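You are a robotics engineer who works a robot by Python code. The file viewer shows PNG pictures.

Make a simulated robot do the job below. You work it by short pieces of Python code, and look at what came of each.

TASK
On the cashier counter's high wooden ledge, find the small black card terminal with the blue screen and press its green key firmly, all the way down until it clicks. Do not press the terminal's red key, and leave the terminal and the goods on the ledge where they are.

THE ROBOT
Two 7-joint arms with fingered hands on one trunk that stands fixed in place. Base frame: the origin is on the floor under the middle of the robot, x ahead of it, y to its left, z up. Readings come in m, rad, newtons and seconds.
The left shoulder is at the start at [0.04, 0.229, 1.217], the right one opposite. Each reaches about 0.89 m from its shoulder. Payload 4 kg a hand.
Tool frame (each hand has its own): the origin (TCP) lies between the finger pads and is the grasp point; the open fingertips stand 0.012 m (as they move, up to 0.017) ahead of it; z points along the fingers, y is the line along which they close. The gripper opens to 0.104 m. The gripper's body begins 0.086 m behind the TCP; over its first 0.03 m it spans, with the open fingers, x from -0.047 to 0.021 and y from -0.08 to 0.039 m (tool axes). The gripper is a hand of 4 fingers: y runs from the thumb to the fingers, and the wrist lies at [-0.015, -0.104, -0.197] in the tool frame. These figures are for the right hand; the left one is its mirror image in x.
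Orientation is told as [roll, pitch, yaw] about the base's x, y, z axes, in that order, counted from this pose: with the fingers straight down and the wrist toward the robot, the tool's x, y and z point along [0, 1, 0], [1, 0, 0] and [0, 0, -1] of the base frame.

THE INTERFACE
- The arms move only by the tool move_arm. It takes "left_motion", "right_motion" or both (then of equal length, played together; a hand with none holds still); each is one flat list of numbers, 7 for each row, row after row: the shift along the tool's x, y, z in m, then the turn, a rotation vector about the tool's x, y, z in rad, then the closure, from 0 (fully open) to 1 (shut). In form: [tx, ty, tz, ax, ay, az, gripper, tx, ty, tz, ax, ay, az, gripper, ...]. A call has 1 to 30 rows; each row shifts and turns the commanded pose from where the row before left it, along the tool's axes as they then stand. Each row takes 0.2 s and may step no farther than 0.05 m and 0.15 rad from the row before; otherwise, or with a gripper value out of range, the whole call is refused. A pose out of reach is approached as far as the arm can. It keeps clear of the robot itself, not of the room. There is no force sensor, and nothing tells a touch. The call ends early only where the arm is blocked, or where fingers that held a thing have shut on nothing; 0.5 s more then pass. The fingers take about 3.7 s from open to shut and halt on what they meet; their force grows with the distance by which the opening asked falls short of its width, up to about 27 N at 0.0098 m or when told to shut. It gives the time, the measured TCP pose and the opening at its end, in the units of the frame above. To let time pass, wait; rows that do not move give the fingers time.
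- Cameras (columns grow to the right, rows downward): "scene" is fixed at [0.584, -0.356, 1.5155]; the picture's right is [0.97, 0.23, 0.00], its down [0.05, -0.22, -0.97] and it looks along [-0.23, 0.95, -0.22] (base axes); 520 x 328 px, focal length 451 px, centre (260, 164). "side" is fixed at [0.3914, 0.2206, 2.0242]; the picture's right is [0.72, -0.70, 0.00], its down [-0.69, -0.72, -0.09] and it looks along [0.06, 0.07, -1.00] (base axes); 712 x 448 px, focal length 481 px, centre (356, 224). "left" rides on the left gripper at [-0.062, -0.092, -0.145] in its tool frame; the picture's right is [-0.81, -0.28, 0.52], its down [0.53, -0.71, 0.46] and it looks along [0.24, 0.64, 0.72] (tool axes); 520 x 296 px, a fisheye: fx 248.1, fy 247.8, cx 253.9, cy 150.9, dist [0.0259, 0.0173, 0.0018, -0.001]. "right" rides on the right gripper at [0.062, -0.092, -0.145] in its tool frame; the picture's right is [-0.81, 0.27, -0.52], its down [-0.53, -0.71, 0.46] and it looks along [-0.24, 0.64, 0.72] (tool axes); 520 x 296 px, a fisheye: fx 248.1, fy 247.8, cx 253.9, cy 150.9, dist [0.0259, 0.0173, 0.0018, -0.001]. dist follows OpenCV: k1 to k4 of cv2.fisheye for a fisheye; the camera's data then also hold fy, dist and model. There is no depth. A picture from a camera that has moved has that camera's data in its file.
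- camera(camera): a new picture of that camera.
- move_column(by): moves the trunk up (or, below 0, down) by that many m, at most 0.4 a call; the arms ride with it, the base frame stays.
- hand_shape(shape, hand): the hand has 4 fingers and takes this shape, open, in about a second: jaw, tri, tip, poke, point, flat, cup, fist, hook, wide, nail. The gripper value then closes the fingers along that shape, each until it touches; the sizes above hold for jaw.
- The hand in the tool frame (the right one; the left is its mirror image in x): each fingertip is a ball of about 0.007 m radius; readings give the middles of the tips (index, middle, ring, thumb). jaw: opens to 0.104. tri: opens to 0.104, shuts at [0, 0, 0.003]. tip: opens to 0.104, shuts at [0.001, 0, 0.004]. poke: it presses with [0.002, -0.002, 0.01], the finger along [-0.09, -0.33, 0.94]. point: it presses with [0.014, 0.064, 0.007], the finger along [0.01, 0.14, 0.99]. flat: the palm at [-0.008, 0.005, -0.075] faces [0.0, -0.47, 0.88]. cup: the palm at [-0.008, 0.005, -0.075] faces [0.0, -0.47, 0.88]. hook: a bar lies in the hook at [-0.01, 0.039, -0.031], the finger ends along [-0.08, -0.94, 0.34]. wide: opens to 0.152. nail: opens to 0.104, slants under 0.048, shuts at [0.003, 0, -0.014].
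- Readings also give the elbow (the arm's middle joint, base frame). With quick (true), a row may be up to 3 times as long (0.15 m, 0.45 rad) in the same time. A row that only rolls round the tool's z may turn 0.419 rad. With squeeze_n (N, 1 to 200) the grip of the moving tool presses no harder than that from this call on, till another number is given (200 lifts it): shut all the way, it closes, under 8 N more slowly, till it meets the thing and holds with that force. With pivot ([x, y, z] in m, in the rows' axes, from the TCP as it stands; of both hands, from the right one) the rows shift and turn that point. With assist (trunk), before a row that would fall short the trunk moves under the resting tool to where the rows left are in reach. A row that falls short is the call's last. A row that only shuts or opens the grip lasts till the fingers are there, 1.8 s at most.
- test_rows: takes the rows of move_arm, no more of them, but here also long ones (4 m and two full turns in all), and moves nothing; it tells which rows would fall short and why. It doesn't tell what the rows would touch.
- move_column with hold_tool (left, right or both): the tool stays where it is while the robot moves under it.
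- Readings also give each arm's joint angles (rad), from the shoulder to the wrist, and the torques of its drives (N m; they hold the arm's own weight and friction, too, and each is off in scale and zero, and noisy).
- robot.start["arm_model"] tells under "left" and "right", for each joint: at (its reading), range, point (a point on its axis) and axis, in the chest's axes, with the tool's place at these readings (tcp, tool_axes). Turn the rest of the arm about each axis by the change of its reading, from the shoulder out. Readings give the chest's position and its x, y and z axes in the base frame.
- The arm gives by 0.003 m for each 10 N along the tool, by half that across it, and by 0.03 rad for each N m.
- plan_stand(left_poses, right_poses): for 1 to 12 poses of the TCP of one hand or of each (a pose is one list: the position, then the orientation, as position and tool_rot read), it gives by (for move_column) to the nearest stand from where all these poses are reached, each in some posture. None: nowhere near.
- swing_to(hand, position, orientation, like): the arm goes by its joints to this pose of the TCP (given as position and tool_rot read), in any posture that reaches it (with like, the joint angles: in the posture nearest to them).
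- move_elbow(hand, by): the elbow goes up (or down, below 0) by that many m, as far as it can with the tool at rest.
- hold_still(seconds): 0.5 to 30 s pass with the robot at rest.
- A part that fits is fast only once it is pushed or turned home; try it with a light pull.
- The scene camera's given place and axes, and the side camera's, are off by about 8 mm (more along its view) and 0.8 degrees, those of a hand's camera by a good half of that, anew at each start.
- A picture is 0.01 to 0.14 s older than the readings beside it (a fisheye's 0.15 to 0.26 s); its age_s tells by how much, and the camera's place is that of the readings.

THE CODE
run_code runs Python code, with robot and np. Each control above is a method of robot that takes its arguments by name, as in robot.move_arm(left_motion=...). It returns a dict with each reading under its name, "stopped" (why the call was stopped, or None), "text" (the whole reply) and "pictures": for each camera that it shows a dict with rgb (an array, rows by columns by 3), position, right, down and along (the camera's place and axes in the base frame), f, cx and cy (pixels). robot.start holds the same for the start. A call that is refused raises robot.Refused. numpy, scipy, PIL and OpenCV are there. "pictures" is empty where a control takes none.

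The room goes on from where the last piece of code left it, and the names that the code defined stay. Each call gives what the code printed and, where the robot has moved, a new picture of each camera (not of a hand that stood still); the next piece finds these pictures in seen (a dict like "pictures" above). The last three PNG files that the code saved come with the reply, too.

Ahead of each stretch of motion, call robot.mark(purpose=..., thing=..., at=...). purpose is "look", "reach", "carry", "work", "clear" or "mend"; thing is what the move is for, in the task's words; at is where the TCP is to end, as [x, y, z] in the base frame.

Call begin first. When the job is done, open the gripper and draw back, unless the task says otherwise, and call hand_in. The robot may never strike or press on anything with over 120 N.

Request:
begin()

```text
The code runs in /workdir/runs/start0.
t: 0.0
left_position: [0.4067, 0.4622, 1.3712]
left_tool_rot: [0.0, 0.0, 0.001]
left_opening: 0.1034
left_shape: jaw
left_fingertips: [[-0.0059, 0.0588, 0.0029], [0.0114, 0.0596, 0.0039], [0.0278, 0.0604, 0.0006], [-0.0007, -0.0597, 0.0026]]
left_joint angles: [0.154, 1.993, 0.564, 1.634, 1.936, -1.566, 0.279]
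left_joint torques: [5.22, 14.56, 4.72, -1.65, 0.1, 0.7, 0.29]
left_elbow: [0.0386, 0.5365, 1.3736]
right_position: [0.3781, 0.0657, 1.4186]
right_tool_rot: [-0.001, 0.001, -0.002]
right_opening: 0.1035
right_shape: jaw
right_fingertips: [[0.0057, 0.058, 0.003], [-0.0112, 0.0589, 0.0034], [-0.028, 0.0591, 0.0001], [-0.0004, -0.0586, 0.0022]]
right_joint angles: [2.543, 0.134, -1.419, 1.457, 1.864, -1.792, 1.379]
right_joint torques: [15.76, 2.89, 4.11, -6.24, -0.65, 0.31, 0.05]
right_elbow: [0.2297, -0.244, 1.5063]
trunk travel left (down, up): [-0.423, 0.084]
chest position: [0.0165, 0.0004, 1.2163]
chest axes: [[0.9999, 0.0004, -0.0133], [-0.0004, 1.0, 0.0], [0.0133, 0.0, 0.9999]]
at 0 s; pictures: scene, right, left, side
```

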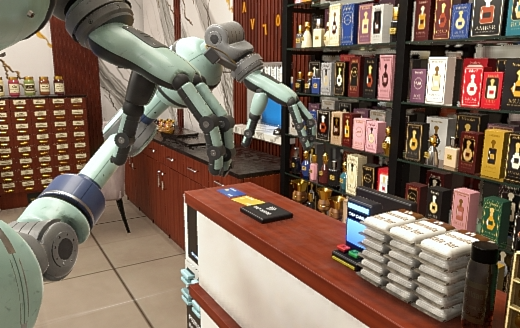

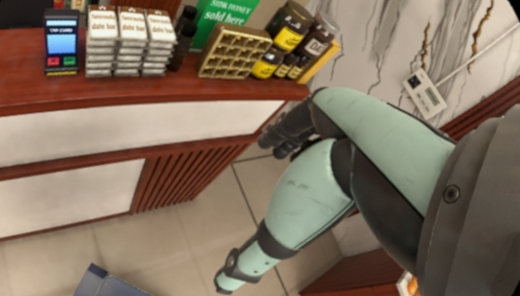

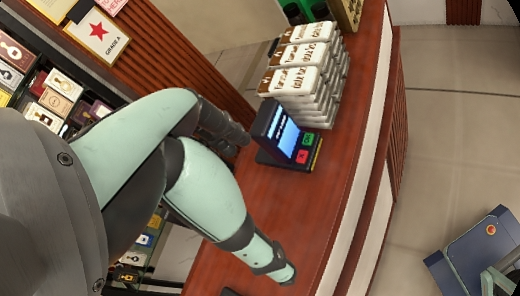

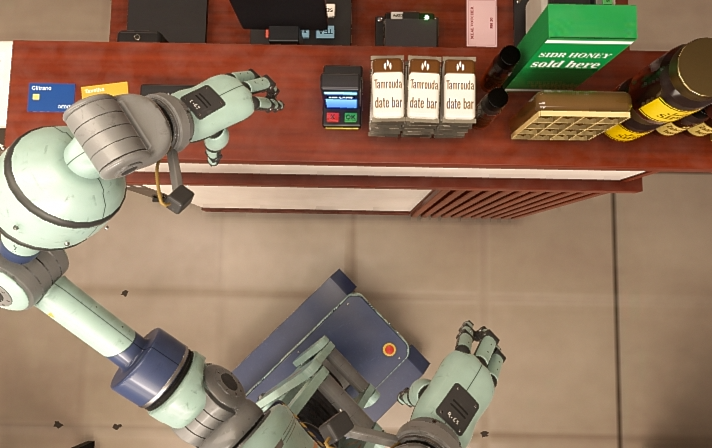

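```python
from PIL import Image
import cv2
S=robot.start
print(S.keys())
P=S['pictures']
for k,p in P.items():
    print(k,{a:(b if a!='rgb' else b.shape) for a,b in p.items()})
def crop(p,box,s,name):
    im=Image.fromarray(p['rgb']).crop(box); im=im.resize((im.width*s,im.height*s),Image.BICUBIC); im.save(name)
crop(P['side'],(310,55,390,145),10,'a.png')
crop(P['left'],(240,85,340,185),9,'b.png')
crop(P['scene'],(320,180,420,290),8,'c.png')
print(S['arm_model'])
```

```text
dict_keys(['stopped', 'text', 't', 'left_position', 'left_tool_rot', 'left_opening', 'left_shape', 'left_fingertips', 'left_joint angles', 'left_joint torques', 'left_elbow', 'right_position', 'right_tool_rot', 'right_opening', 'right_shape', 'right_fingertips', 'right_joint angles', 'right_joint torques', 'right_elbow', 'trunk travel left (down, up)', 'chest position', 'chest axes', 'pictures', 'arm_model'])
scene {'position': array([ 0.584 , -0.356 ,  1.5155]), 'right': array([0.9723, 0.2339, 0.    ]), 'down': array([ 0.052 , -0.2161, -0.975 ]), 'along': array([-0.228 ,  0.9479, -0.2223]), 'f': 450.6, 'cx': 260.0, 'cy': 164.0, 'age_s': 0.119, 'rgb': (328, 520, 3)}
right {'position': array([0.2872, 0.1263, 1.5629]), 'right': array([ 0.2725, -0.8106,  0.5182]), 'down': array([-0.7133, -0.5317, -0.4566]), 'along': array([ 0.6456, -0.2453, -0.7232]), 'f': 248.1, 'cx': 253.9, 'cy': 150.9, 'fy': 247.8, 'dist': array([ 0.0259,  0.0173,  0.0018, -0.001 ]), 'model': 'fisheye', 'age_s': 0.207, 'rgb': (296, 520, 3)}
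left {'position': array([0.3168, 0.3992, 1.5168]), 'right': array([-0.274 , -0.8107, -0.5173]), 'down': array([-0.7148,  0.5315, -0.4544]), 'along': array([ 0.6434,  0.2453, -0.7252]), 'f': 248.1, 'cx': 253.9, 'cy': 150.9, 'fy': 247.8, 'dist': array([ 0.0259,  0.0173,  0.0018, -0.001 ]), 'model': 'fisheye', 'age_s': 0.169, 'rgb': (296, 520, 3)}
side {'position': array([0.3914, 0.2206, 2.0242]), 'right': array([ 0.7186, -0.6954,  0.    ]), 'down': array([-0.6925, -0.7156, -0.0912]), 'along': array([ 0.0634,  0.0655, -0.9958]), 'f': 480.8, 'cx': 356.0, 'cy': 224.0, 'age_s': 0.111, 'rgb': (448, 712, 3)}
{'left': {'at': [0.15359, 1.99264, 0.56304, 1.6331, 1.93574, -1.56521, 0.27855], 'range': [[-1.15192, 2.96706], [-0.40143, 2.56563], [-2.56563, 2.56563], [0.03491, 2.51327], [-2.86234, 2.86234], [-2.00713, 2.00713], [-3.00197, 3.00197]], 'point': [[0.0238, 0.1579, 0.0007], [0.0238, 0.2288, 0.0007], [0.0168, 0.3231, 0.0424], [0.0233, 0.5365, 0.1587], [0.099, 0.5361, 0.2321], [0.2611, 0.4771, 0.3596], [0.2954, 0.4772, 0.3166]], 'axis': [[0.0, -1.0, 0.0], [0.9861, 0.0, 0.1661], [0.068, -0.9123, -0.4037], [0.6545, 0.3462, -0.6722], [-0.7558, 0.2749, -0.5943], [-0.214, -0.9615, -0.1726], [-0.6231, -0.0017, 0.7822]], 'slides': [False, False, False, False, False, False, False], 'tcp': [0.3708, 0.4625, 0.1652], 'tool_axes': [[-0.0011, 1.0, 0.0013], [0.9996, 0.0011, 0.0269], [0.0269, 0.0013, -0.9996]]}, 'right': {'at': [2.54277, 0.13422, -1.4193, 1.45648, 1.86314, -1.79158, 1.37811], 'range': [[-1.15192, 2.96706], [-0.40143, 2.56563], [-2.56563, 2.56563], [0.03491, 2.51327], [-2.86234, 2.86234], [-2.00713, 2.00713], [-3.00197, 3.00197]], 'point': [[0.0238, -0.158, 0.0007], [0.0238, -0.229, 0.0007], [0.0804, -0.2428, 0.086], [0.2109, -0.2453, 0.2911], [0.2287, -0.156, 0.3443], [0.2309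, 0.0495, 0.4058], [0.2651, 0.0495, 0.3628]], 'axis': [[0.0, -1.0, 0.0], [0.8334, 0.0, -0.5527], [0.5477, -0.1338, 0.8259], [-0.835, -0.1495, 0.5296], [0.0102, 0.958, 0.2866], [0.7675, -0.1912, 0.6119], [0.6232, -0.0013, -0.7821]], 'slides': [False, False, False, False, False, False, False], 'tcp': [0.3406, 0.0642, 0.2114], 'tool_axes': [[0.0005, 1.0, -0.0013], [0.9996, -0.0005, 0.027], [0.027, -0.0013, -0.9996]]}}
at 0 s; pictures: a.png, b.png, c.png
```

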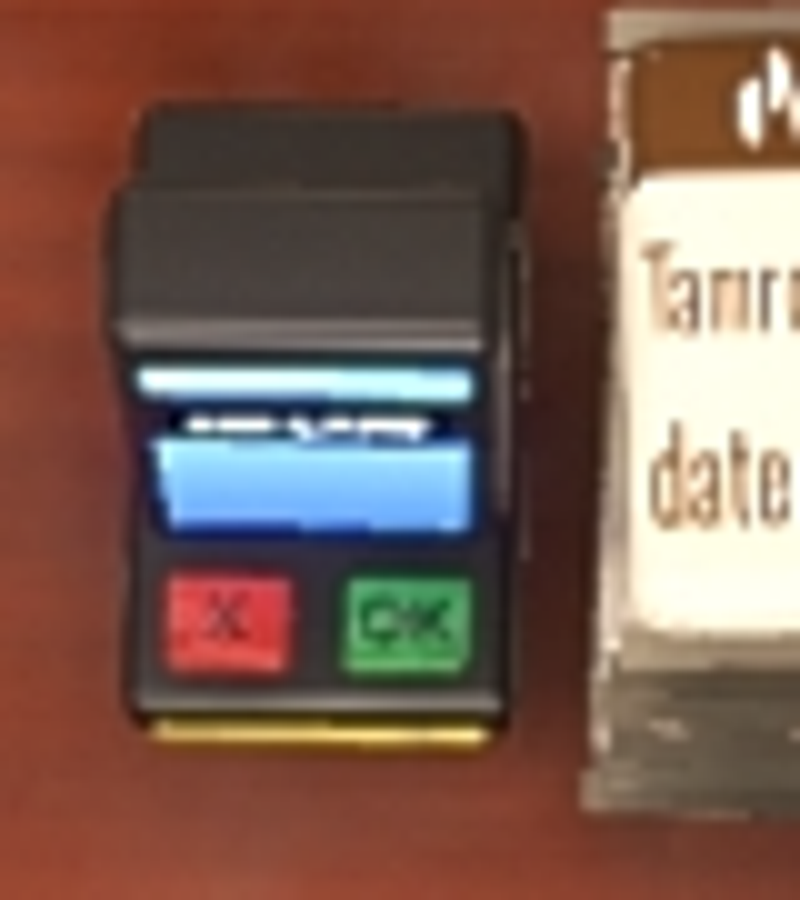

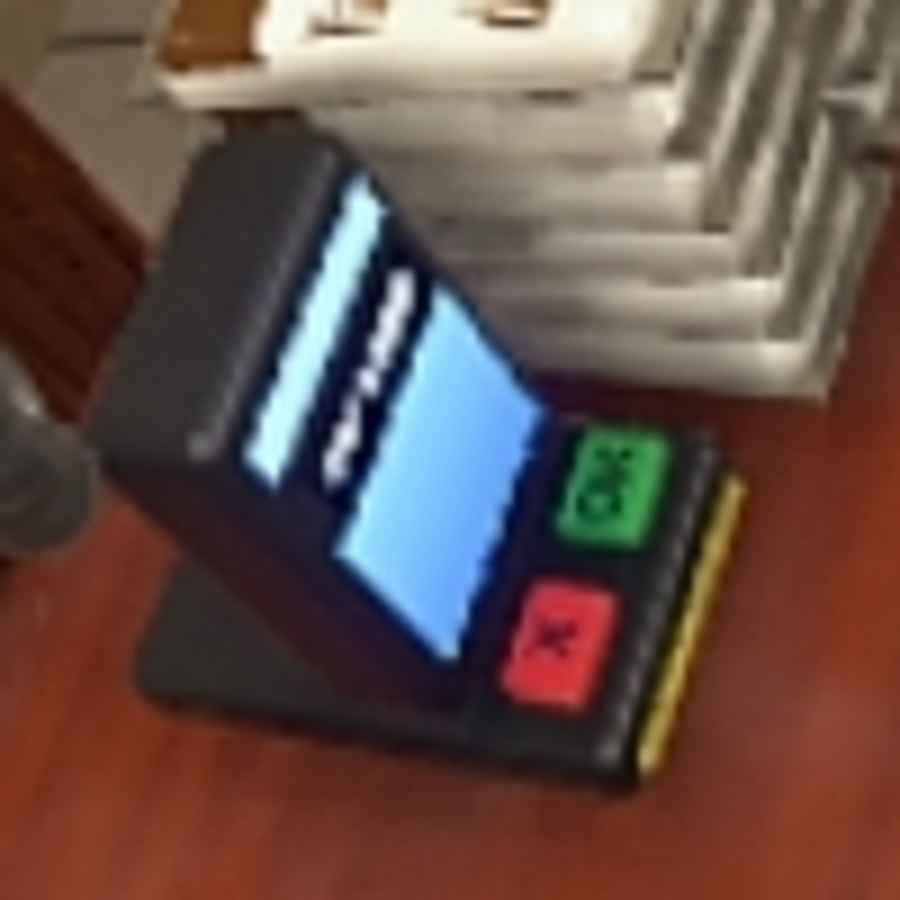

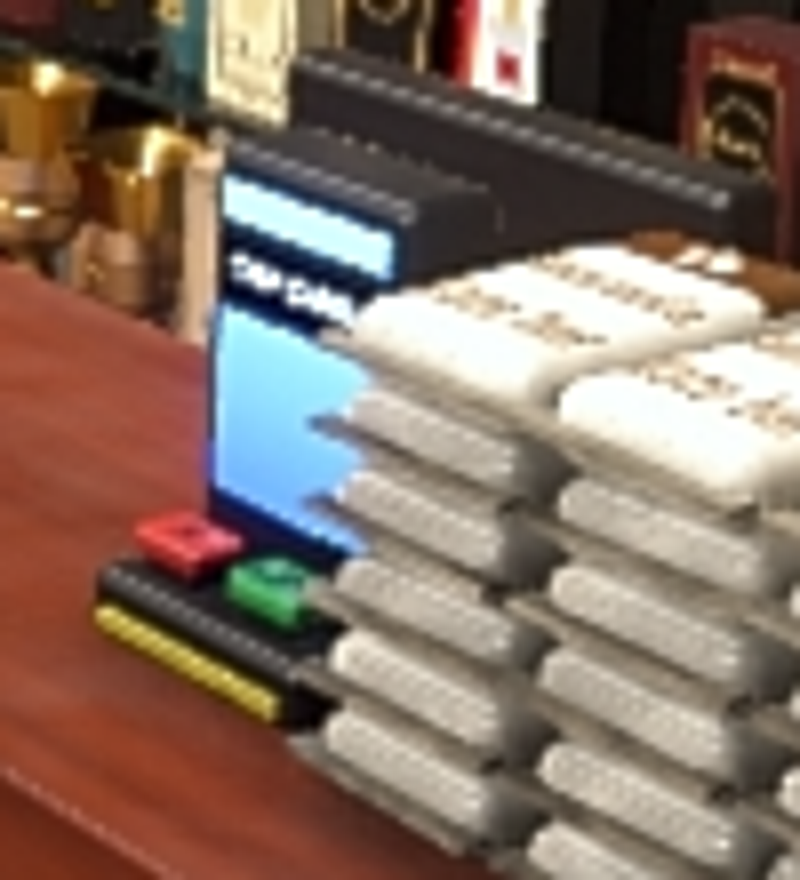

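```python
crop(P['right'],(35,0,125,90),10,'a.png')
def ray(p,uv):
    u,v=uv
    if p.get('model')=='fisheye':
        K=np.array([[p['f'],0,p['cx']],[0,p['fy'],p['cy']],[0,0,1]])
        x,y=cv2.fisheye.undistortPoints(np.array([[[u,v]]],float),K,np.array(p['dist']))[0,0]
    else:
        x,y=(u-p['cx'])/p['f'],(v-p['cy'])/p['f']
    d=x*p['right']+y*p['down']+p['along']; return np.array(p['position']),d/np.linalg.norm(d)
def proj(p,X):
    d=np.array(X)-p['position']; c=np.array([d@p['right'],d@p['down'],d@p['along']])
    if p.get('model')=='fisheye':
        r=np.hypot(c[0],c[1]); th=np.arctan2(r,c[2]); k=p['dist']
        td=th*(1+k[0]*th**2+k[1]*th**4+k[2]*th**6+k[3]*th**8)
        return np.array([p['cx']+p['f']*td*c[0]/r,p['cy']+p['fy']*td*c[1]/r])
    return np.array([p['cx']+p['f']*c[0]/c[2],p['cy']+p['f']*c[1]/c[2]])
def tri(obs):
    A=np.zeros((3,3));b=np.zeros(3)
    for p,uv in obs:
        o,d=ray(p,uv);M=np.eye(3)-np.outer(d,d);A+=M;b+=M@o
    X=np.linalg.solve(A,b)
    return X.round(4),[(proj(p,X)-uv).round(1) for p,uv in obs]
def blob(p,box,col):
    x0,y0,x1,y1=box; a=p['rgb'][y0:y1,x0:x1].astype(float)
    if col=='g': m=(a[...,1]>a[...,0]*1.3)&(a[...,1]>a[...,2]*1.15)&(a[...,1]>70)
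    else: m=(a[...,0]>a[...,1]*2.2)&(a[...,0]>165)
    ys,xs=np.nonzero(m)
    h=cv2.convexHull(np.c_[xs,ys].astype(np.float32));M=cv2.moments(h)
    return np.array([M['m10']/M['m00']+x0,M['m01']/M['m00']+y0])
g={'side':blob(P['side'],(342,110,360,125),'g'),'left':blob(P['left'],(300,128,318,148),'g'),'scene':blob(P['scene'],(346,247,362,260),'g'),'right':blob(P['right'],(60,53,80,70),'g')}
r={'side':blob(P['side'],(325,110,341,125),'r'),'left':blob(P['left'],(294,147,311,166),'r'),'scene':blob(P['scene'],(337,244,351,254),'r')}
print(g,r)
print(tri([(P[k],g[k]) for k in g]))
print(tri([(P[k],g[k]) for k in ['left','right']]))
print(tri([(P[k],r[k]) for k in r]))
```

```text
{'side': array([349.93449782, 117.1426492 ]), 'left': array([307.71621622, 138.85735736]), 'scene': array([353.24842767, 253.11006289]), 'right': array([68.90146751, 60.48008386])} {'side': array([332.32128514, 116.91767068]), 'left': array([301.81628788, 156.05871212]), 'scene': array([342.03463203, 246.3982684 ])}
(array([0.5698, 0.4202, 1.178 ]), [array([0.2, 1.9]), array([-1.2,  2.7]), array([-0.4, -0.2]), array([ 2.4, -1.7])])
(array([0.5612, 0.4152, 1.1874]), [array([1.4, 2. ]), array([ 1.1, -1.7])])
(array([0.549 , 0.4417, 1.1799]), [array([1.2, 1.3]), array([-1.6,  0.7]), array([-0.1, -0.2])])
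at 0 s; pictures: a.png
```

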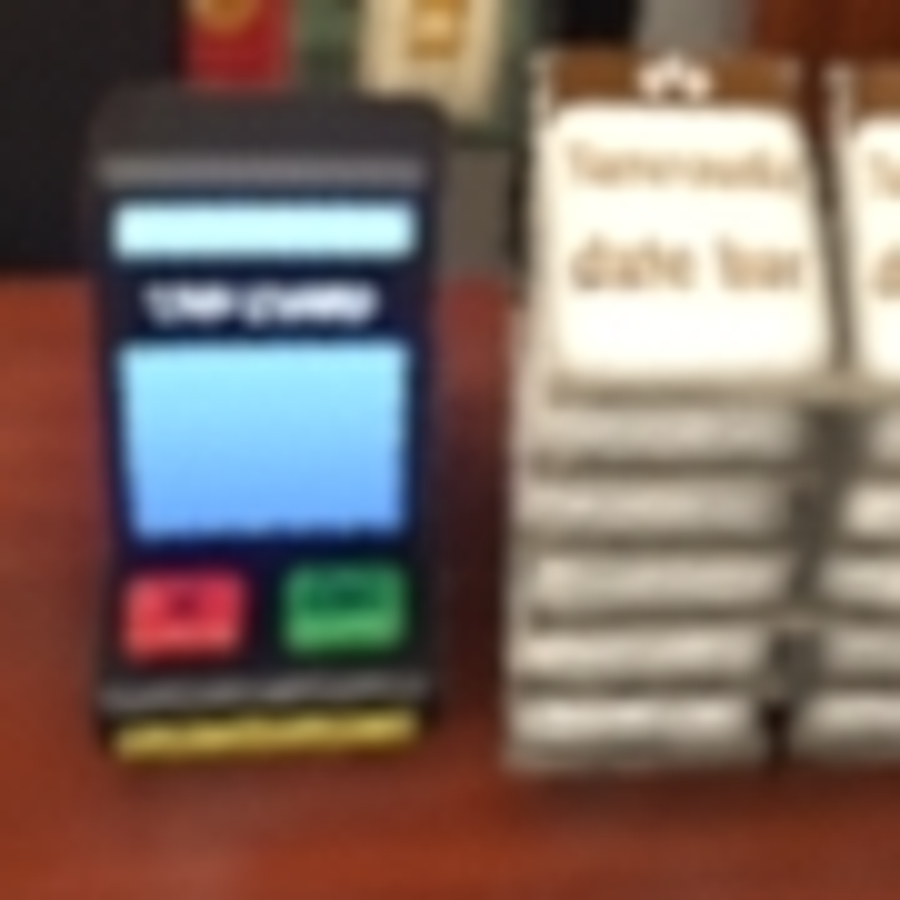

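```python
from scipy.spatial.transform import Rotation as Rot
from scipy.optimize import least_squares
def px(box,s,X,Y): return np.array([box[0]+X/s,box[1]+Y/s])
sd=lambda X,Y:px((310,55),10,X,Y); lf=lambda X,Y:px((240,85),9,X,Y); sc=lambda X,Y:px((320,180),8,X,Y); rt=lambda X,Y:px((35,0),10,X,Y)
pts={
'green':dict(side=sd(406,620),left=lf(612,482),scene=sc(276,577),right=rt(345,600)),
'red':dict(side=sd(228,619),left=lf(556,637),scene=sc(188,532),right=rt(184,606)),
'scrTL':dict(side=sd(137,368),left=lf(246,461),scene=sc(225,175),right=rt(113,205)),
'scrTR':dict(side=sd(473,371),left=lf(360,172),scene=sc(393,236),right=rt(416,204)),
'scrBL':dict(side=sd(168,530),left=lf(452,664),scene=sc(216,483),right=rt(135,540)),
'scrBR':dict(side=sd(473,533),left=lf(545,410),right=rt(404,533)),
'yelL':dict(side=sd(152,732),left=lf(648,772),scene=sc(98,612),right=rt(116,745)),
'yelR':dict(side=sd(490,737),left=lf(738,480),scene=sc(278,708),right=rt(417,724)),
'barFL':dict(side=sd(612,668),scene=sc(322,337),right=rt(545,398)),
}
for n,o in pts.items(): print(n,tri([(P[k],uv) for k,uv in o.items()]))
def adj(p,d):
    q=dict(p);Rm=Rot.from_rotvec(d[3:]).as_matrix()
    q['position']=p['position']+d[:3]
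    for a in('right','down','along'): q[a]=Rm@p[a]
    return q
cams=['side','scene','left','right'];names=[n for n in pts if n!='barFL']
def res(x):
    out=[];C={}
    for i,k in enumerate(cams):
        d=x[6*i:6*i+6];C[k]=adj(P[k],d);f=1 if i<2 else .55
        out+=list(d[:3]/(.006*f))+list(d[3:]/(.009*f))
    for j,n in enumerate(names):
        X=x[24+3*j:27+3*j]
        for k,uv in pts[n].items(): out+=list((proj(C[k],X)-uv)/.5)
    return np.array(out)
x0=np.r_[np.zeros(24),np.concatenate([tri([(P[k],uv) for k,uv in pts[n].items()])[0] for n in names])]
s=least_squares(res,x0);cov=np.linalg.inv(s.jac.T@s.jac)
W={n:s.x[24+3*j:27+3*j] for j,n in enumerate(names)}
print(s.cost,s.x[:24].reshape(4,6).round(4));print(np.sqrt(np.diag(cov))[24:27])
u=W['yelR']-W['yelL']+W['scrTR']-W['scrTL'];u[2]=0;u/=np.linalg.norm(u);w=np.cross([0,0,1],u)
print(u,w,np.arctan2(w[1],w[0]))
C={k:adj(P[k],s.x[6*i:6*i+6]) for i,k in enumerate(cams)}
W['barFL']=tri([(C[k],uv) for k,uv in pts['barFL'].items()])[0]
for n in W:
    d=W[n]-W['green'];print(n,W[n].round(4),np.round([d@u,d@w,d[2]],4))
R0=np.array([[0,1,0],[1,0,0],[0,0,-1.]]).T
def Rtool(rpy): return Rot.from_euler('xyz',rpy).as_matrix()@R0
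tipT=np.array([-0.014,0.064,0.007]);yaw=np.arctan2(w[1],w[0]);Rg=Rtool([0,0,yaw])
poses=[list(W['green']+[0,0,h]-Rg@tipT)+[0,0,yaw] for h in (.1,.04,0,-.015)]
print(np.round(poses,4));print(robot.plan_stand(left_poses=poses)['text'])
Rc=Rtool(S['left_tool_rot']);pc=np.array(S['left_position'])
row=list(Rc.T@(np.array(poses[1][:3])-pc))+list(Rot.from_matrix(Rc.T@Rg).as_rotvec())+[0]
print(robot.test_rows(left_motion=row+[0,0,.055,0,0,0,0])['text'])
```

```text
green (array([0.5707, 0.4196, 1.1793]), [array([0.1, 1.8]), array([-1.7,  2.1]), array([-1.1,  0.3]), array([ 2.4, -1.7])])
red (array([0.5487, 0.4431, 1.178 ]), [array([0.1, 1.2]), array([-1.8,  2.1]), array([-1.7,  0.4]), array([ 2.8, -1.6])])
scrTL (array([0.5527, 0.4632, 1.2597]), [array([0.1, 0.6]), array([-1.9,  2.2]), array([-1.7,  0. ]), array([ 3.2, -0.9])])
scrTR (array([0.5915, 0.4239, 1.2609]), [array([0.2, 0.7]), array([-1.5,  2.3]), array([-1.5, -0.1]), array([ 2.8, -1. ])])
scrBL (array([0.5527, 0.4617, 1.1823]), [array([0.4, 0.6]), array([-1.6,  2.1]), array([-2.4,  0.7]), array([ 2.9, -1.9])])
scrBR (array([0.5889, 0.4219, 1.184 ]), [array([-0.2,  1.9]), array([-0.7,  2.3]), array([ 2. , -1.8])])
yelL (array([0.5279, 0.4429, 1.1554]), [array([0.2, 1.4]), array([-2.3,  1.9]), array([-2.1,  0.5]), array([ 2.8, -1.8])])
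yelR (array([0.5718, 0.399 , 1.1568]), [array([0. , 1.2]), array([-1.6,  1.8]), array([-1.7,  0.5]), array([ 2.5, -1.7])])
barFL (array([0.577 , 0.3774, 1.2504]), [array([-0.4, -1. ]), array([-2. ,  1.3]), array([ 1.4, -1.1])])
7.5418412786212565 [[-0.0023 -0.0001  0.0002 -0.0048  0.0047  0.0001]
 [-0.0022 -0.0017  0.003   0.0021  0.0014  0.0094]
 [-0.0016  0.0002 -0.0004  0.0014  0.0026 -0.0012]
 [ 0.003   0.0004 -0.0006  0.0006 -0.0034 -0.0017]]
[0.00362313 0.00336753 0.00483269]
[ 0.71089321 -0.70329997  0.        ] [ 0.70329997  0.71089321 -0.        ] 0.7907674193625744
green [0.5639 0.4153 1.1863] [0. 0. 0.]
red [0.5421 0.4382 1.1853] [-0.0316  0.001  -0.001 ]
scrTL [0.5457 0.4579 1.2662] [-0.0429  0.0175  0.0798]
scrTR [0.5843 0.4196 1.2668] [0.0115 0.0174 0.0805]
scrBL [0.5458 0.4565 1.1899] [-0.0418  0.0166  0.0035]
scrBR [0.5841 0.4185 1.189 ] [0.0121 0.0165 0.0026]
yelL [0.5216 0.4381 1.1631] [-0.0461 -0.0135 -0.0233]
yelR [0.5651 0.3951 1.1639] [ 0.0151 -0.0135 -0.0224]
barFL [0.5695 0.3701 1.2592] [ 0.0358 -0.0282  0.0729]
[[0.5089 0.3796 1.2933 0.     0.     0.7908]
 [0.5089 0.3796 1.2333 0.     0.     0.7908]
 [0.5089 0.3796 1.1933 0.     0.     0.7908]
 [0.5089 0.3796 1.1783 0.     0.     0.7908]]
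by: 0.0
every row is in reach
left fingertips at the last pose, as now bent (base frame): [[0.553, 0.417, 1.176], [0.542, 0.43, 1.175], [0.53, 0.443, 1.179], [0.466, 0.338, 1.177]]
at 0 s; pictures: scene, side
```

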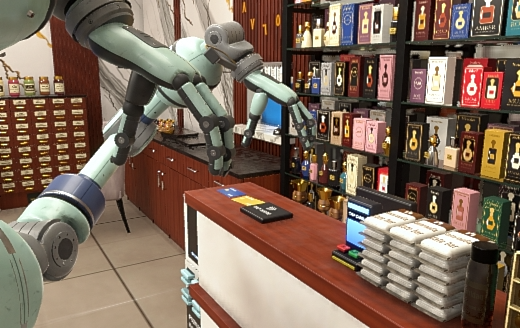

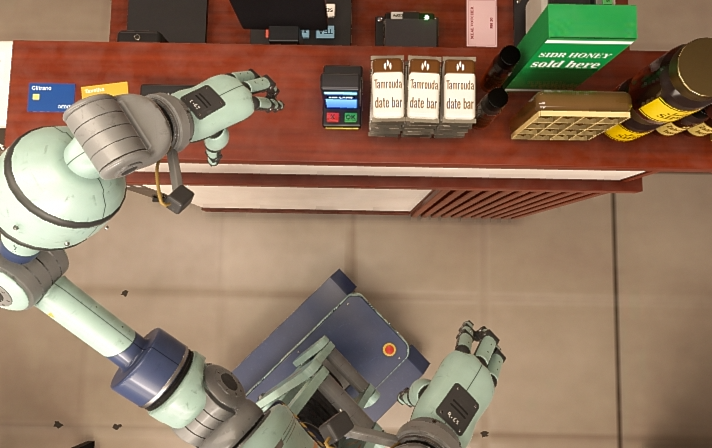

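```python
G=W['green'].copy()
hover=G+[0,0,.05]-.012*w-Rg@tipT
robot.mark(purpose='reach',thing='green key of the card terminal',at=[float(v) for v in hover])
r1=robot.hand_shape(shape='point',hand='left');print(r1['text'])
```

```text
t: 1.6
left_position: [0.4071, 0.4618, 1.3707]
left_tool_rot: [0.0, 0.0, 0.001]
left_opening: 0.0001
left_shape: point
left_fingertips: [[-0.0137, 0.0639, -0.0008], [0.0101, -0.0082, -0.0546], [0.0252, -0.0101, -0.0583], [-0.0177, 0.0344, -0.0278]]
left_joint angles: [0.154, 1.993, 0.562, 1.634, 1.936, -1.564, 0.279]
left_joint torques: [5.3, 14.13, 4.84, -1.89, 0.11, 0.7, 0.26]
left_elbow: [0.0418, 0.5378, 1.3754]
right_position: [0.3785, 0.0642, 1.4183]
right_tool_rot: [-0.001, 0.001, -0.002]
right_opening: 0.1035
right_shape: jaw
right_fingertips: [[0.0057, 0.058, 0.003], [-0.0112, 0.0589, 0.0034], [-0.028, 0.0591, 0.0001], [-0.0004, -0.0586, 0.0022]]
right_joint angles: [2.541, 0.136, -1.419, 1.459, 1.864, -1.792, 1.379]
right_joint torques: [16.01, 2.94, 3.9, -5.5, -0.63, 0.28, 0.08]
right_elbow: [0.2305, -0.2452, 1.5039]
trunk travel left (down, up): [-0.423, 0.084]
chest position: [0.0164, 0.0004, 1.2163]
chest axes: [[0.9999, 0.0004, -0.0132], [-0.0004, 1.0, 0.0], [0.0132, 0.0001, 0.9999]]
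at 2 s; pictures: scene, left, side
```

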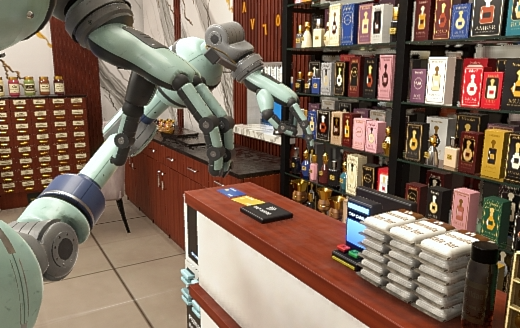

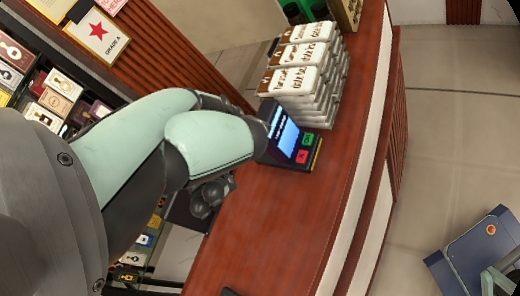

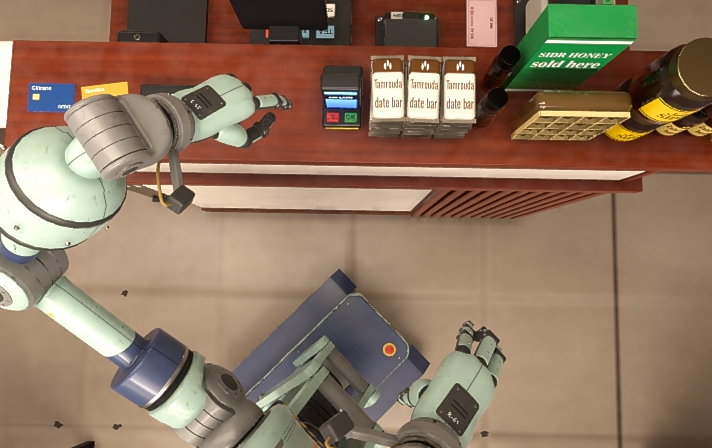

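```python
from PIL import ImageDraw
def tips(r):
    R=Rtool(r['left_tool_rot']);return np.array(r['left_position'])+np.array(r['left_fingertips'])@R.T
D={k:s.x[6*i:6*i+6] for i,k in enumerate(cams)}
def show(p,box,sx,name,marks=()):
    im=Image.fromarray(p['rgb']).crop(box); im=im.resize((im.width*sx,im.height*sx),Image.BICUBIC);d=ImageDraw.Draw(im)
    for X in marks:
        a=(proj(p,X)-box[:2])*sx; d.ellipse([a[0]-4,a[1]-4,a[0]+4,a[1]+4],outline='magenta',width=2)
    im.save(name)
P1=dict(seen);T=tips(r1);print(T)
show(adj(P1['side'],D['side']),(200,65,310,155),8,'a.png',T)
show(adj(P1['scene'],D['scene']),(240,70,330,150),10,'b.png',T)
show(adj(P1['left'],D['left']),(170,80,330,220),6,'c.png',T)
```

```text
[[0.47101367 0.44816391 1.3715    ]
 [0.3988899  0.47189179 1.4253    ]
 [0.39697481 0.48698989 1.429     ]
 [0.44151768 0.44413441 1.3985    ]]
at 2 s; pictures: a.png, b.png, c.png
```

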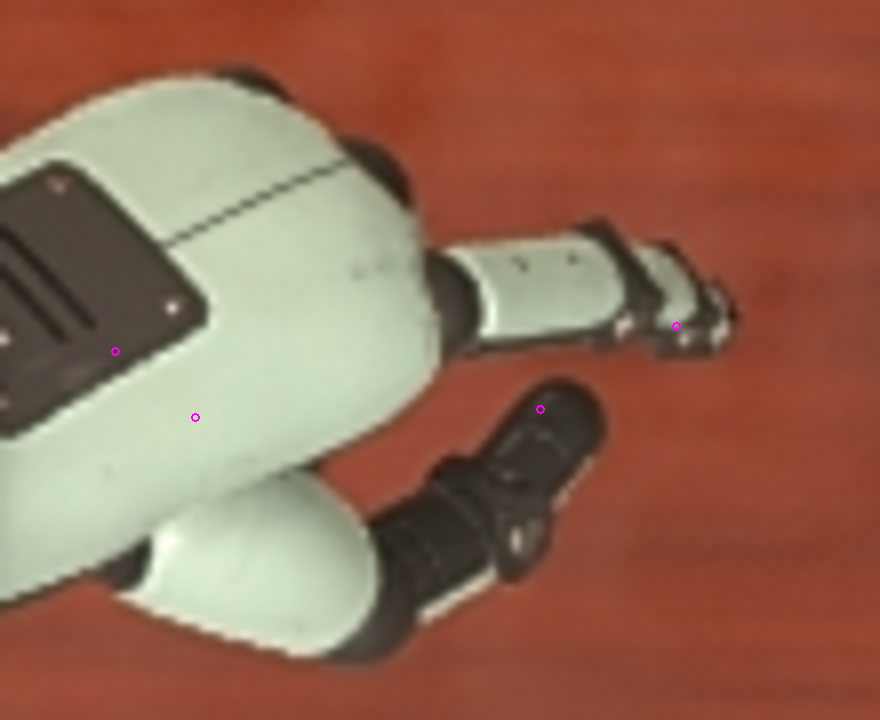

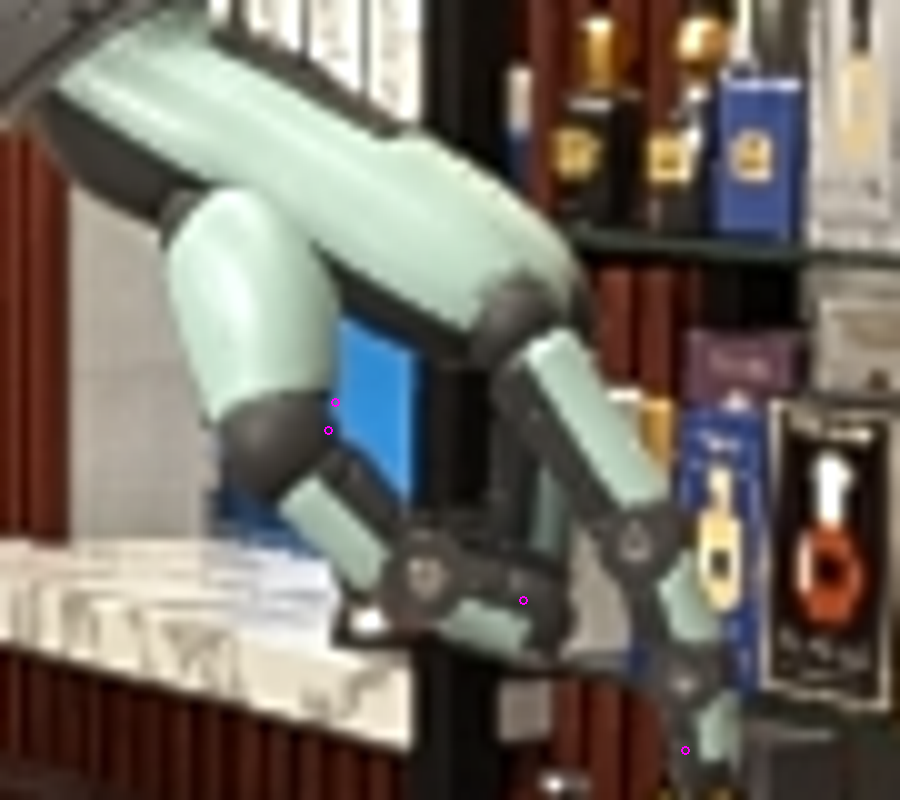

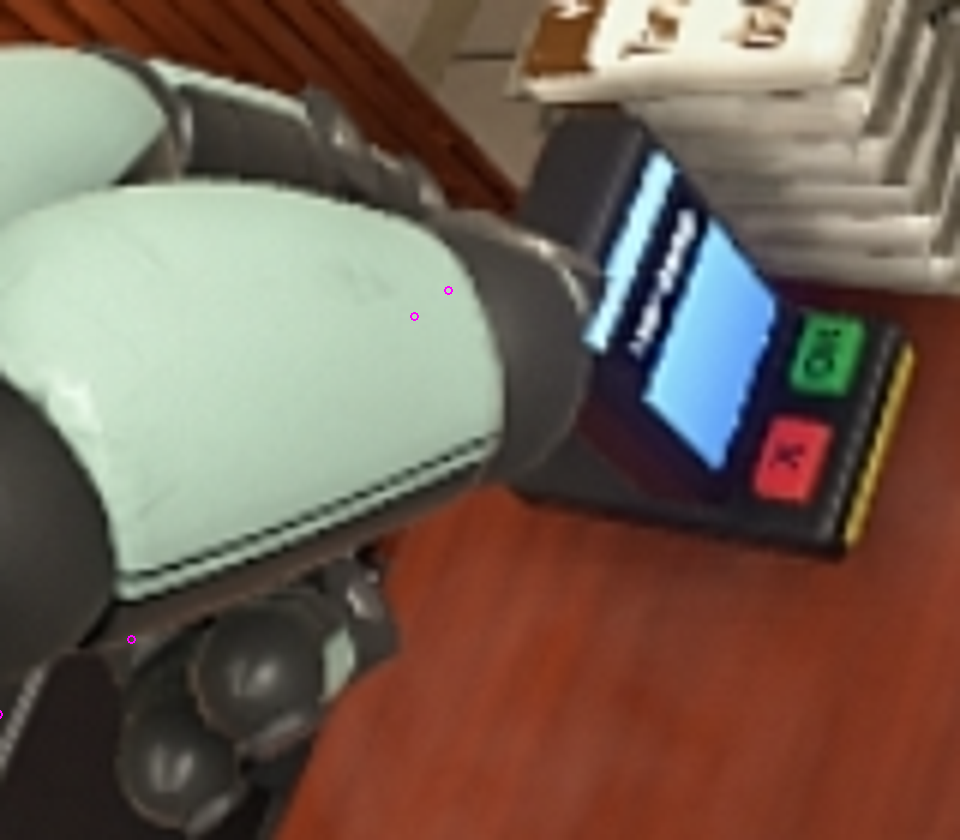

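```python
c=robot.camera(camera='left');print(c['text'])
c2=robot.camera(camera='scene');c3=robot.camera(camera='side')
show(adj(c['pictures']['left'],D['left']),(150,80,330,230),5,'c.png',T)
show(adj(c2['pictures']['scene'],D['scene']),(250,90,330,160),11,'b.png',T)
show(adj(P['left'],D['left']),(170,80,330,296),5,'a.png',tips(S))
```

```text
taken
at 2 s; pictures: c.png, b.png, a.png
```

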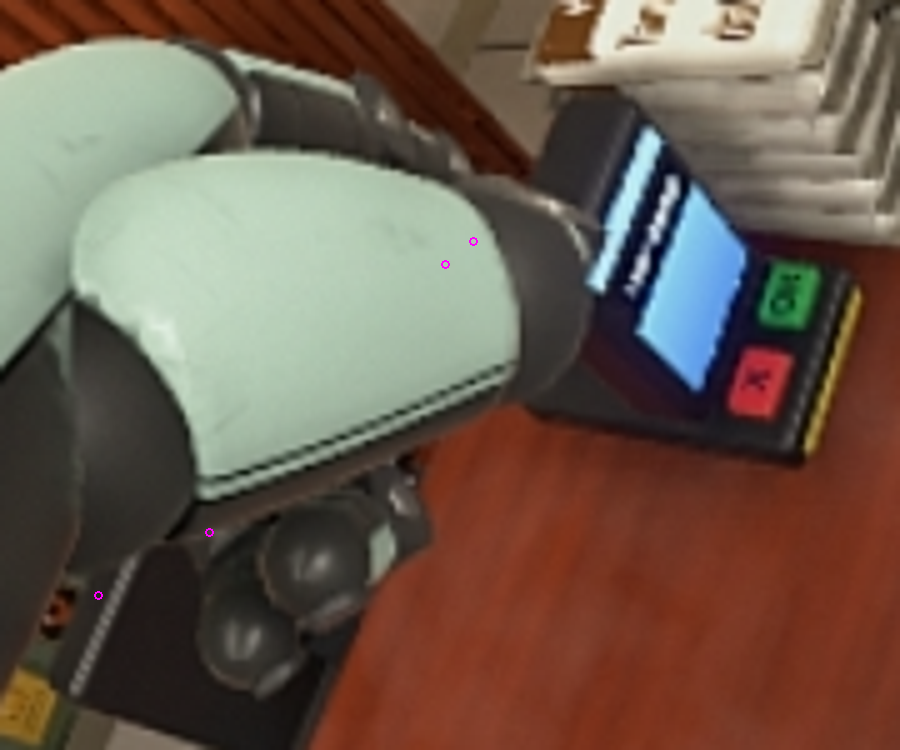

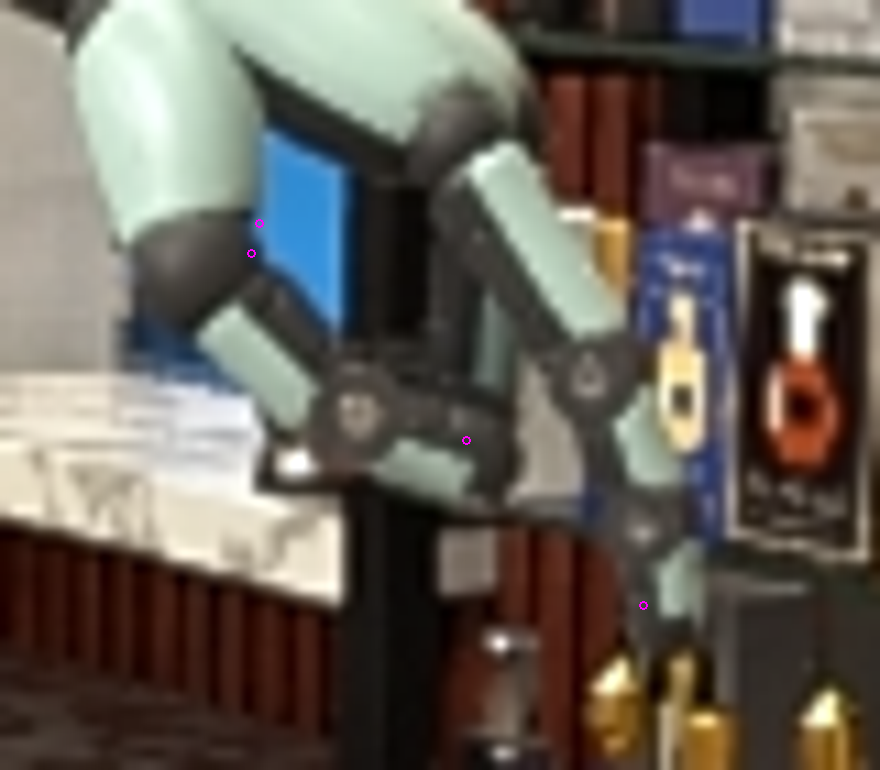

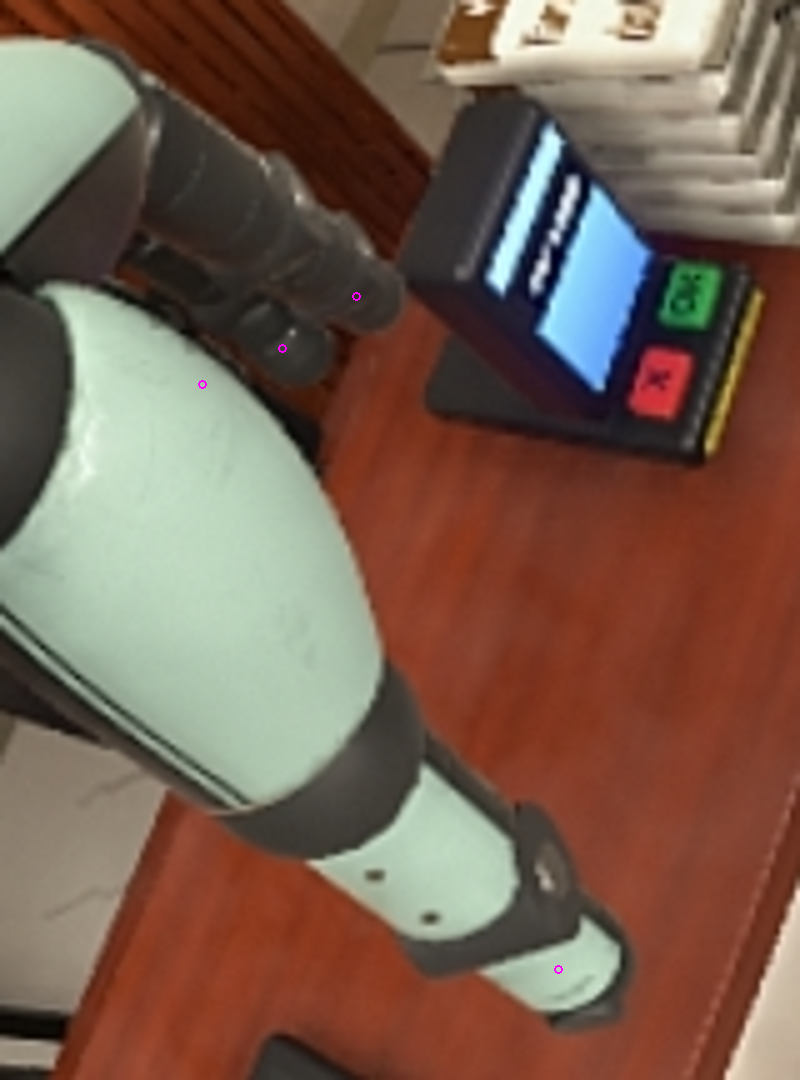

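```python
T0=tips(S)
known=[('side',P1['side'],T[0],px((200,65),8,700,320),1.5),('side',P1['side'],T[3],px((200,65),8,562,420),1.5),
       ('scene',P1['scene'],T[0],px((250,90),11,662,622),1.2),('scene',P1['scene'],T[3],px((250,90),11,475,455),1.2),
       ('left',P['left'],T0[0],px((170,80),5,368,295),2.5),('left',P['left'],T0[1],px((170,80),5,295,352),2.5),('left',P['left'],T0[3],px((170,80),5,586,976),3.5)]
def res2(x):
    out=list(res(x))
    for k,p,X,uv,sg in known:
        i=cams.index(k);out+=list((proj(adj(p,x[6*i:6*i+6]),X)-uv)/sg)
    return np.array(out)
s2=least_squares(res2,s.x);cov=np.linalg.inv(s2.jac.T@s2.jac)
G=s2.x[24:27].copy();print(s2.cost,G,np.sqrt(np.diag(cov))[24:27]);D={k:s2.x[6*i:6*i+6] for i,k in enumerate(cams)}
def rows_to(p0,Ra,p1,Rb,n,grip=0.):
    rv=Rot.from_matrix(Ra.T@Rb).as_rotvec();out=[];pp,Rp=p0,Ra
    for i in range(1,n+1):
        t=i/n;a=t*t*(3-2*t)
        p=p0+(p1-p0)*a;R=Ra@Rot.from_rotvec(rv*a).as_matrix()
        out+=list(Rp.T@(p-pp))+list(Rot.from_matrix(Rp.T@R).as_rotvec())+[grip];pp,Rp=p,R
    return [float(v) for v in out]
hover=G+[0,0,.05]-.008*w-Rg@tipT
rows=rows_to(np.array(r1['left_position']),Rtool(r1['left_tool_rot']),hover,Rg,12)
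t=robot.test_rows(left_motion=rows);print(t['text'])
if 'every row is in reach' in t['text'] and np.linalg.norm(G-W['green'])<.008:
    robot.mark(purpose='reach',thing='green key of the card terminal',at=[float(v) for v in hover])
    r2=robot.move_arm(left_motion=rows);print(hover);print(r2['text'])
```

```text
9.919284441645688 [0.56208004 0.41692363 1.18917967] [0.00153627 0.00153047 0.00220937]
every row is in reach
left fingertips at the last pose, as now bent (base frame): [[0.555, 0.412, 1.248], [0.487, 0.378, 1.302], [0.475, 0.387, 1.306], [0.537, 0.388, 1.275]]
[0.50148994 0.37558552 1.24617967]
t: 5.2
left_position: [0.4989, 0.3766, 1.2459]
left_tool_rot: [0.002, 0.0, 0.788]
left_opening: 0.0001
left_shape: point
left_fingertips: [[-0.014, 0.0632, -0.0002], [0.0105, -0.0073, -0.0571], [0.0252, -0.01, -0.0629], [-0.0177, 0.0309, -0.0269]]
left_joint angles: [-0.222, 2.328, 0.501, 1.904, 1.672, -1.382, 1.468]
left_joint torques: [9.89, 9.22, 4.79, -3.91, -0.32, 0.15, 0.25]
left_elbow: [0.1198, 0.467, 1.4522]
right_position: [0.3783, 0.0642, 1.4183]
right_tool_rot: [-0.001, 0.001, -0.002]
right_opening: 0.1035
right_shape: jaw
right_fingertips: [[0.0057, 0.058, 0.003], [-0.0112, 0.0589, 0.0034], [-0.028, 0.0591, 0.0001], [-0.0004, -0.0586, 0.0022]]
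right_joint angles: [2.541, 0.136, -1.419, 1.459, 1.864, -1.792, 1.379]
right_joint torques: [16.02, 2.57, 3.88, -6.32, -0.62, 0.26, 0.03]
right_elbow: [0.2305, -0.2452, 1.5039]
left joints allow a turn about the tool's z of: [2.967, -1.222]
trunk travel left (down, up): [-0.423, 0.084]
chest position: [0.0164, 0.0004, 1.2163]
chest axes: [[0.9999, 0.0001, -0.0132], [-0.0001, 1.0, -0.0001], [0.0132, 0.0001, 0.9999]]
at 5 s; pictures: scene, left, side
```

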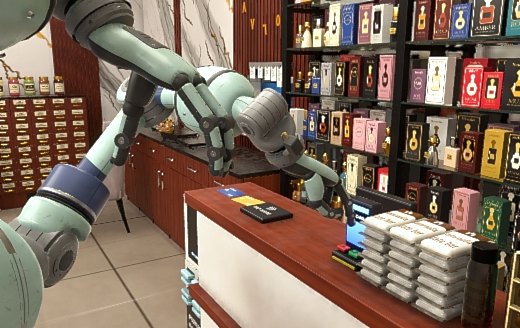

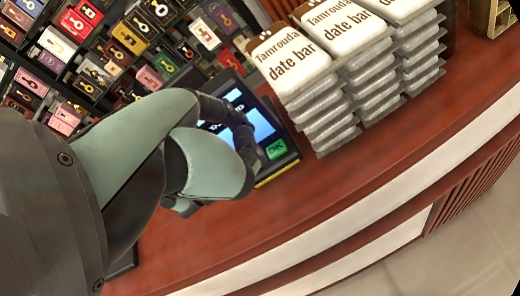

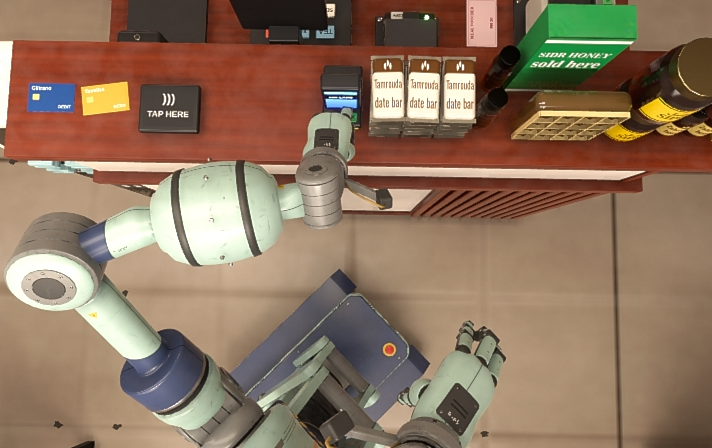

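```python
P2=dict(seen);T2=tips(r2);print(T2,(T2[0]-G)@np.array([u,w,[0,0,1]]).T)
def adjL(p,d,Rnow):
    M=Rnow@Rtool(S['left_tool_rot']).T
    return adj(p,np.r_[M@d[:3],M@d[3:]])
R2=Rtool(r2['left_tool_rot'])
W2={n:s2.x[24+3*j:27+3*j] for j,n in enumerate(names)}
m=[T2[0],T2[3]]+list(W2.values())
show(adj(P2['side'],D['side']),(310,60,385,135),12,'a.png',m)
show(adj(P2['scene'],D['scene']),(305,175,395,275),10,'b.png',m)
show(adjL(P2['left'],D['left'],R2),(195,70,320,200),8,'c.png',m)
```

```text
[[0.55339821 0.4115313  1.246072  ]
 [0.48638863 0.37874943 1.30302089]
 [0.47407118 0.38719447 1.30885027]
 [0.5332791  0.38598527 1.27276455]] [-0.00237943 -0.0099393   0.05689233]
at 5 s; pictures: a.png, b.png, c.png
```

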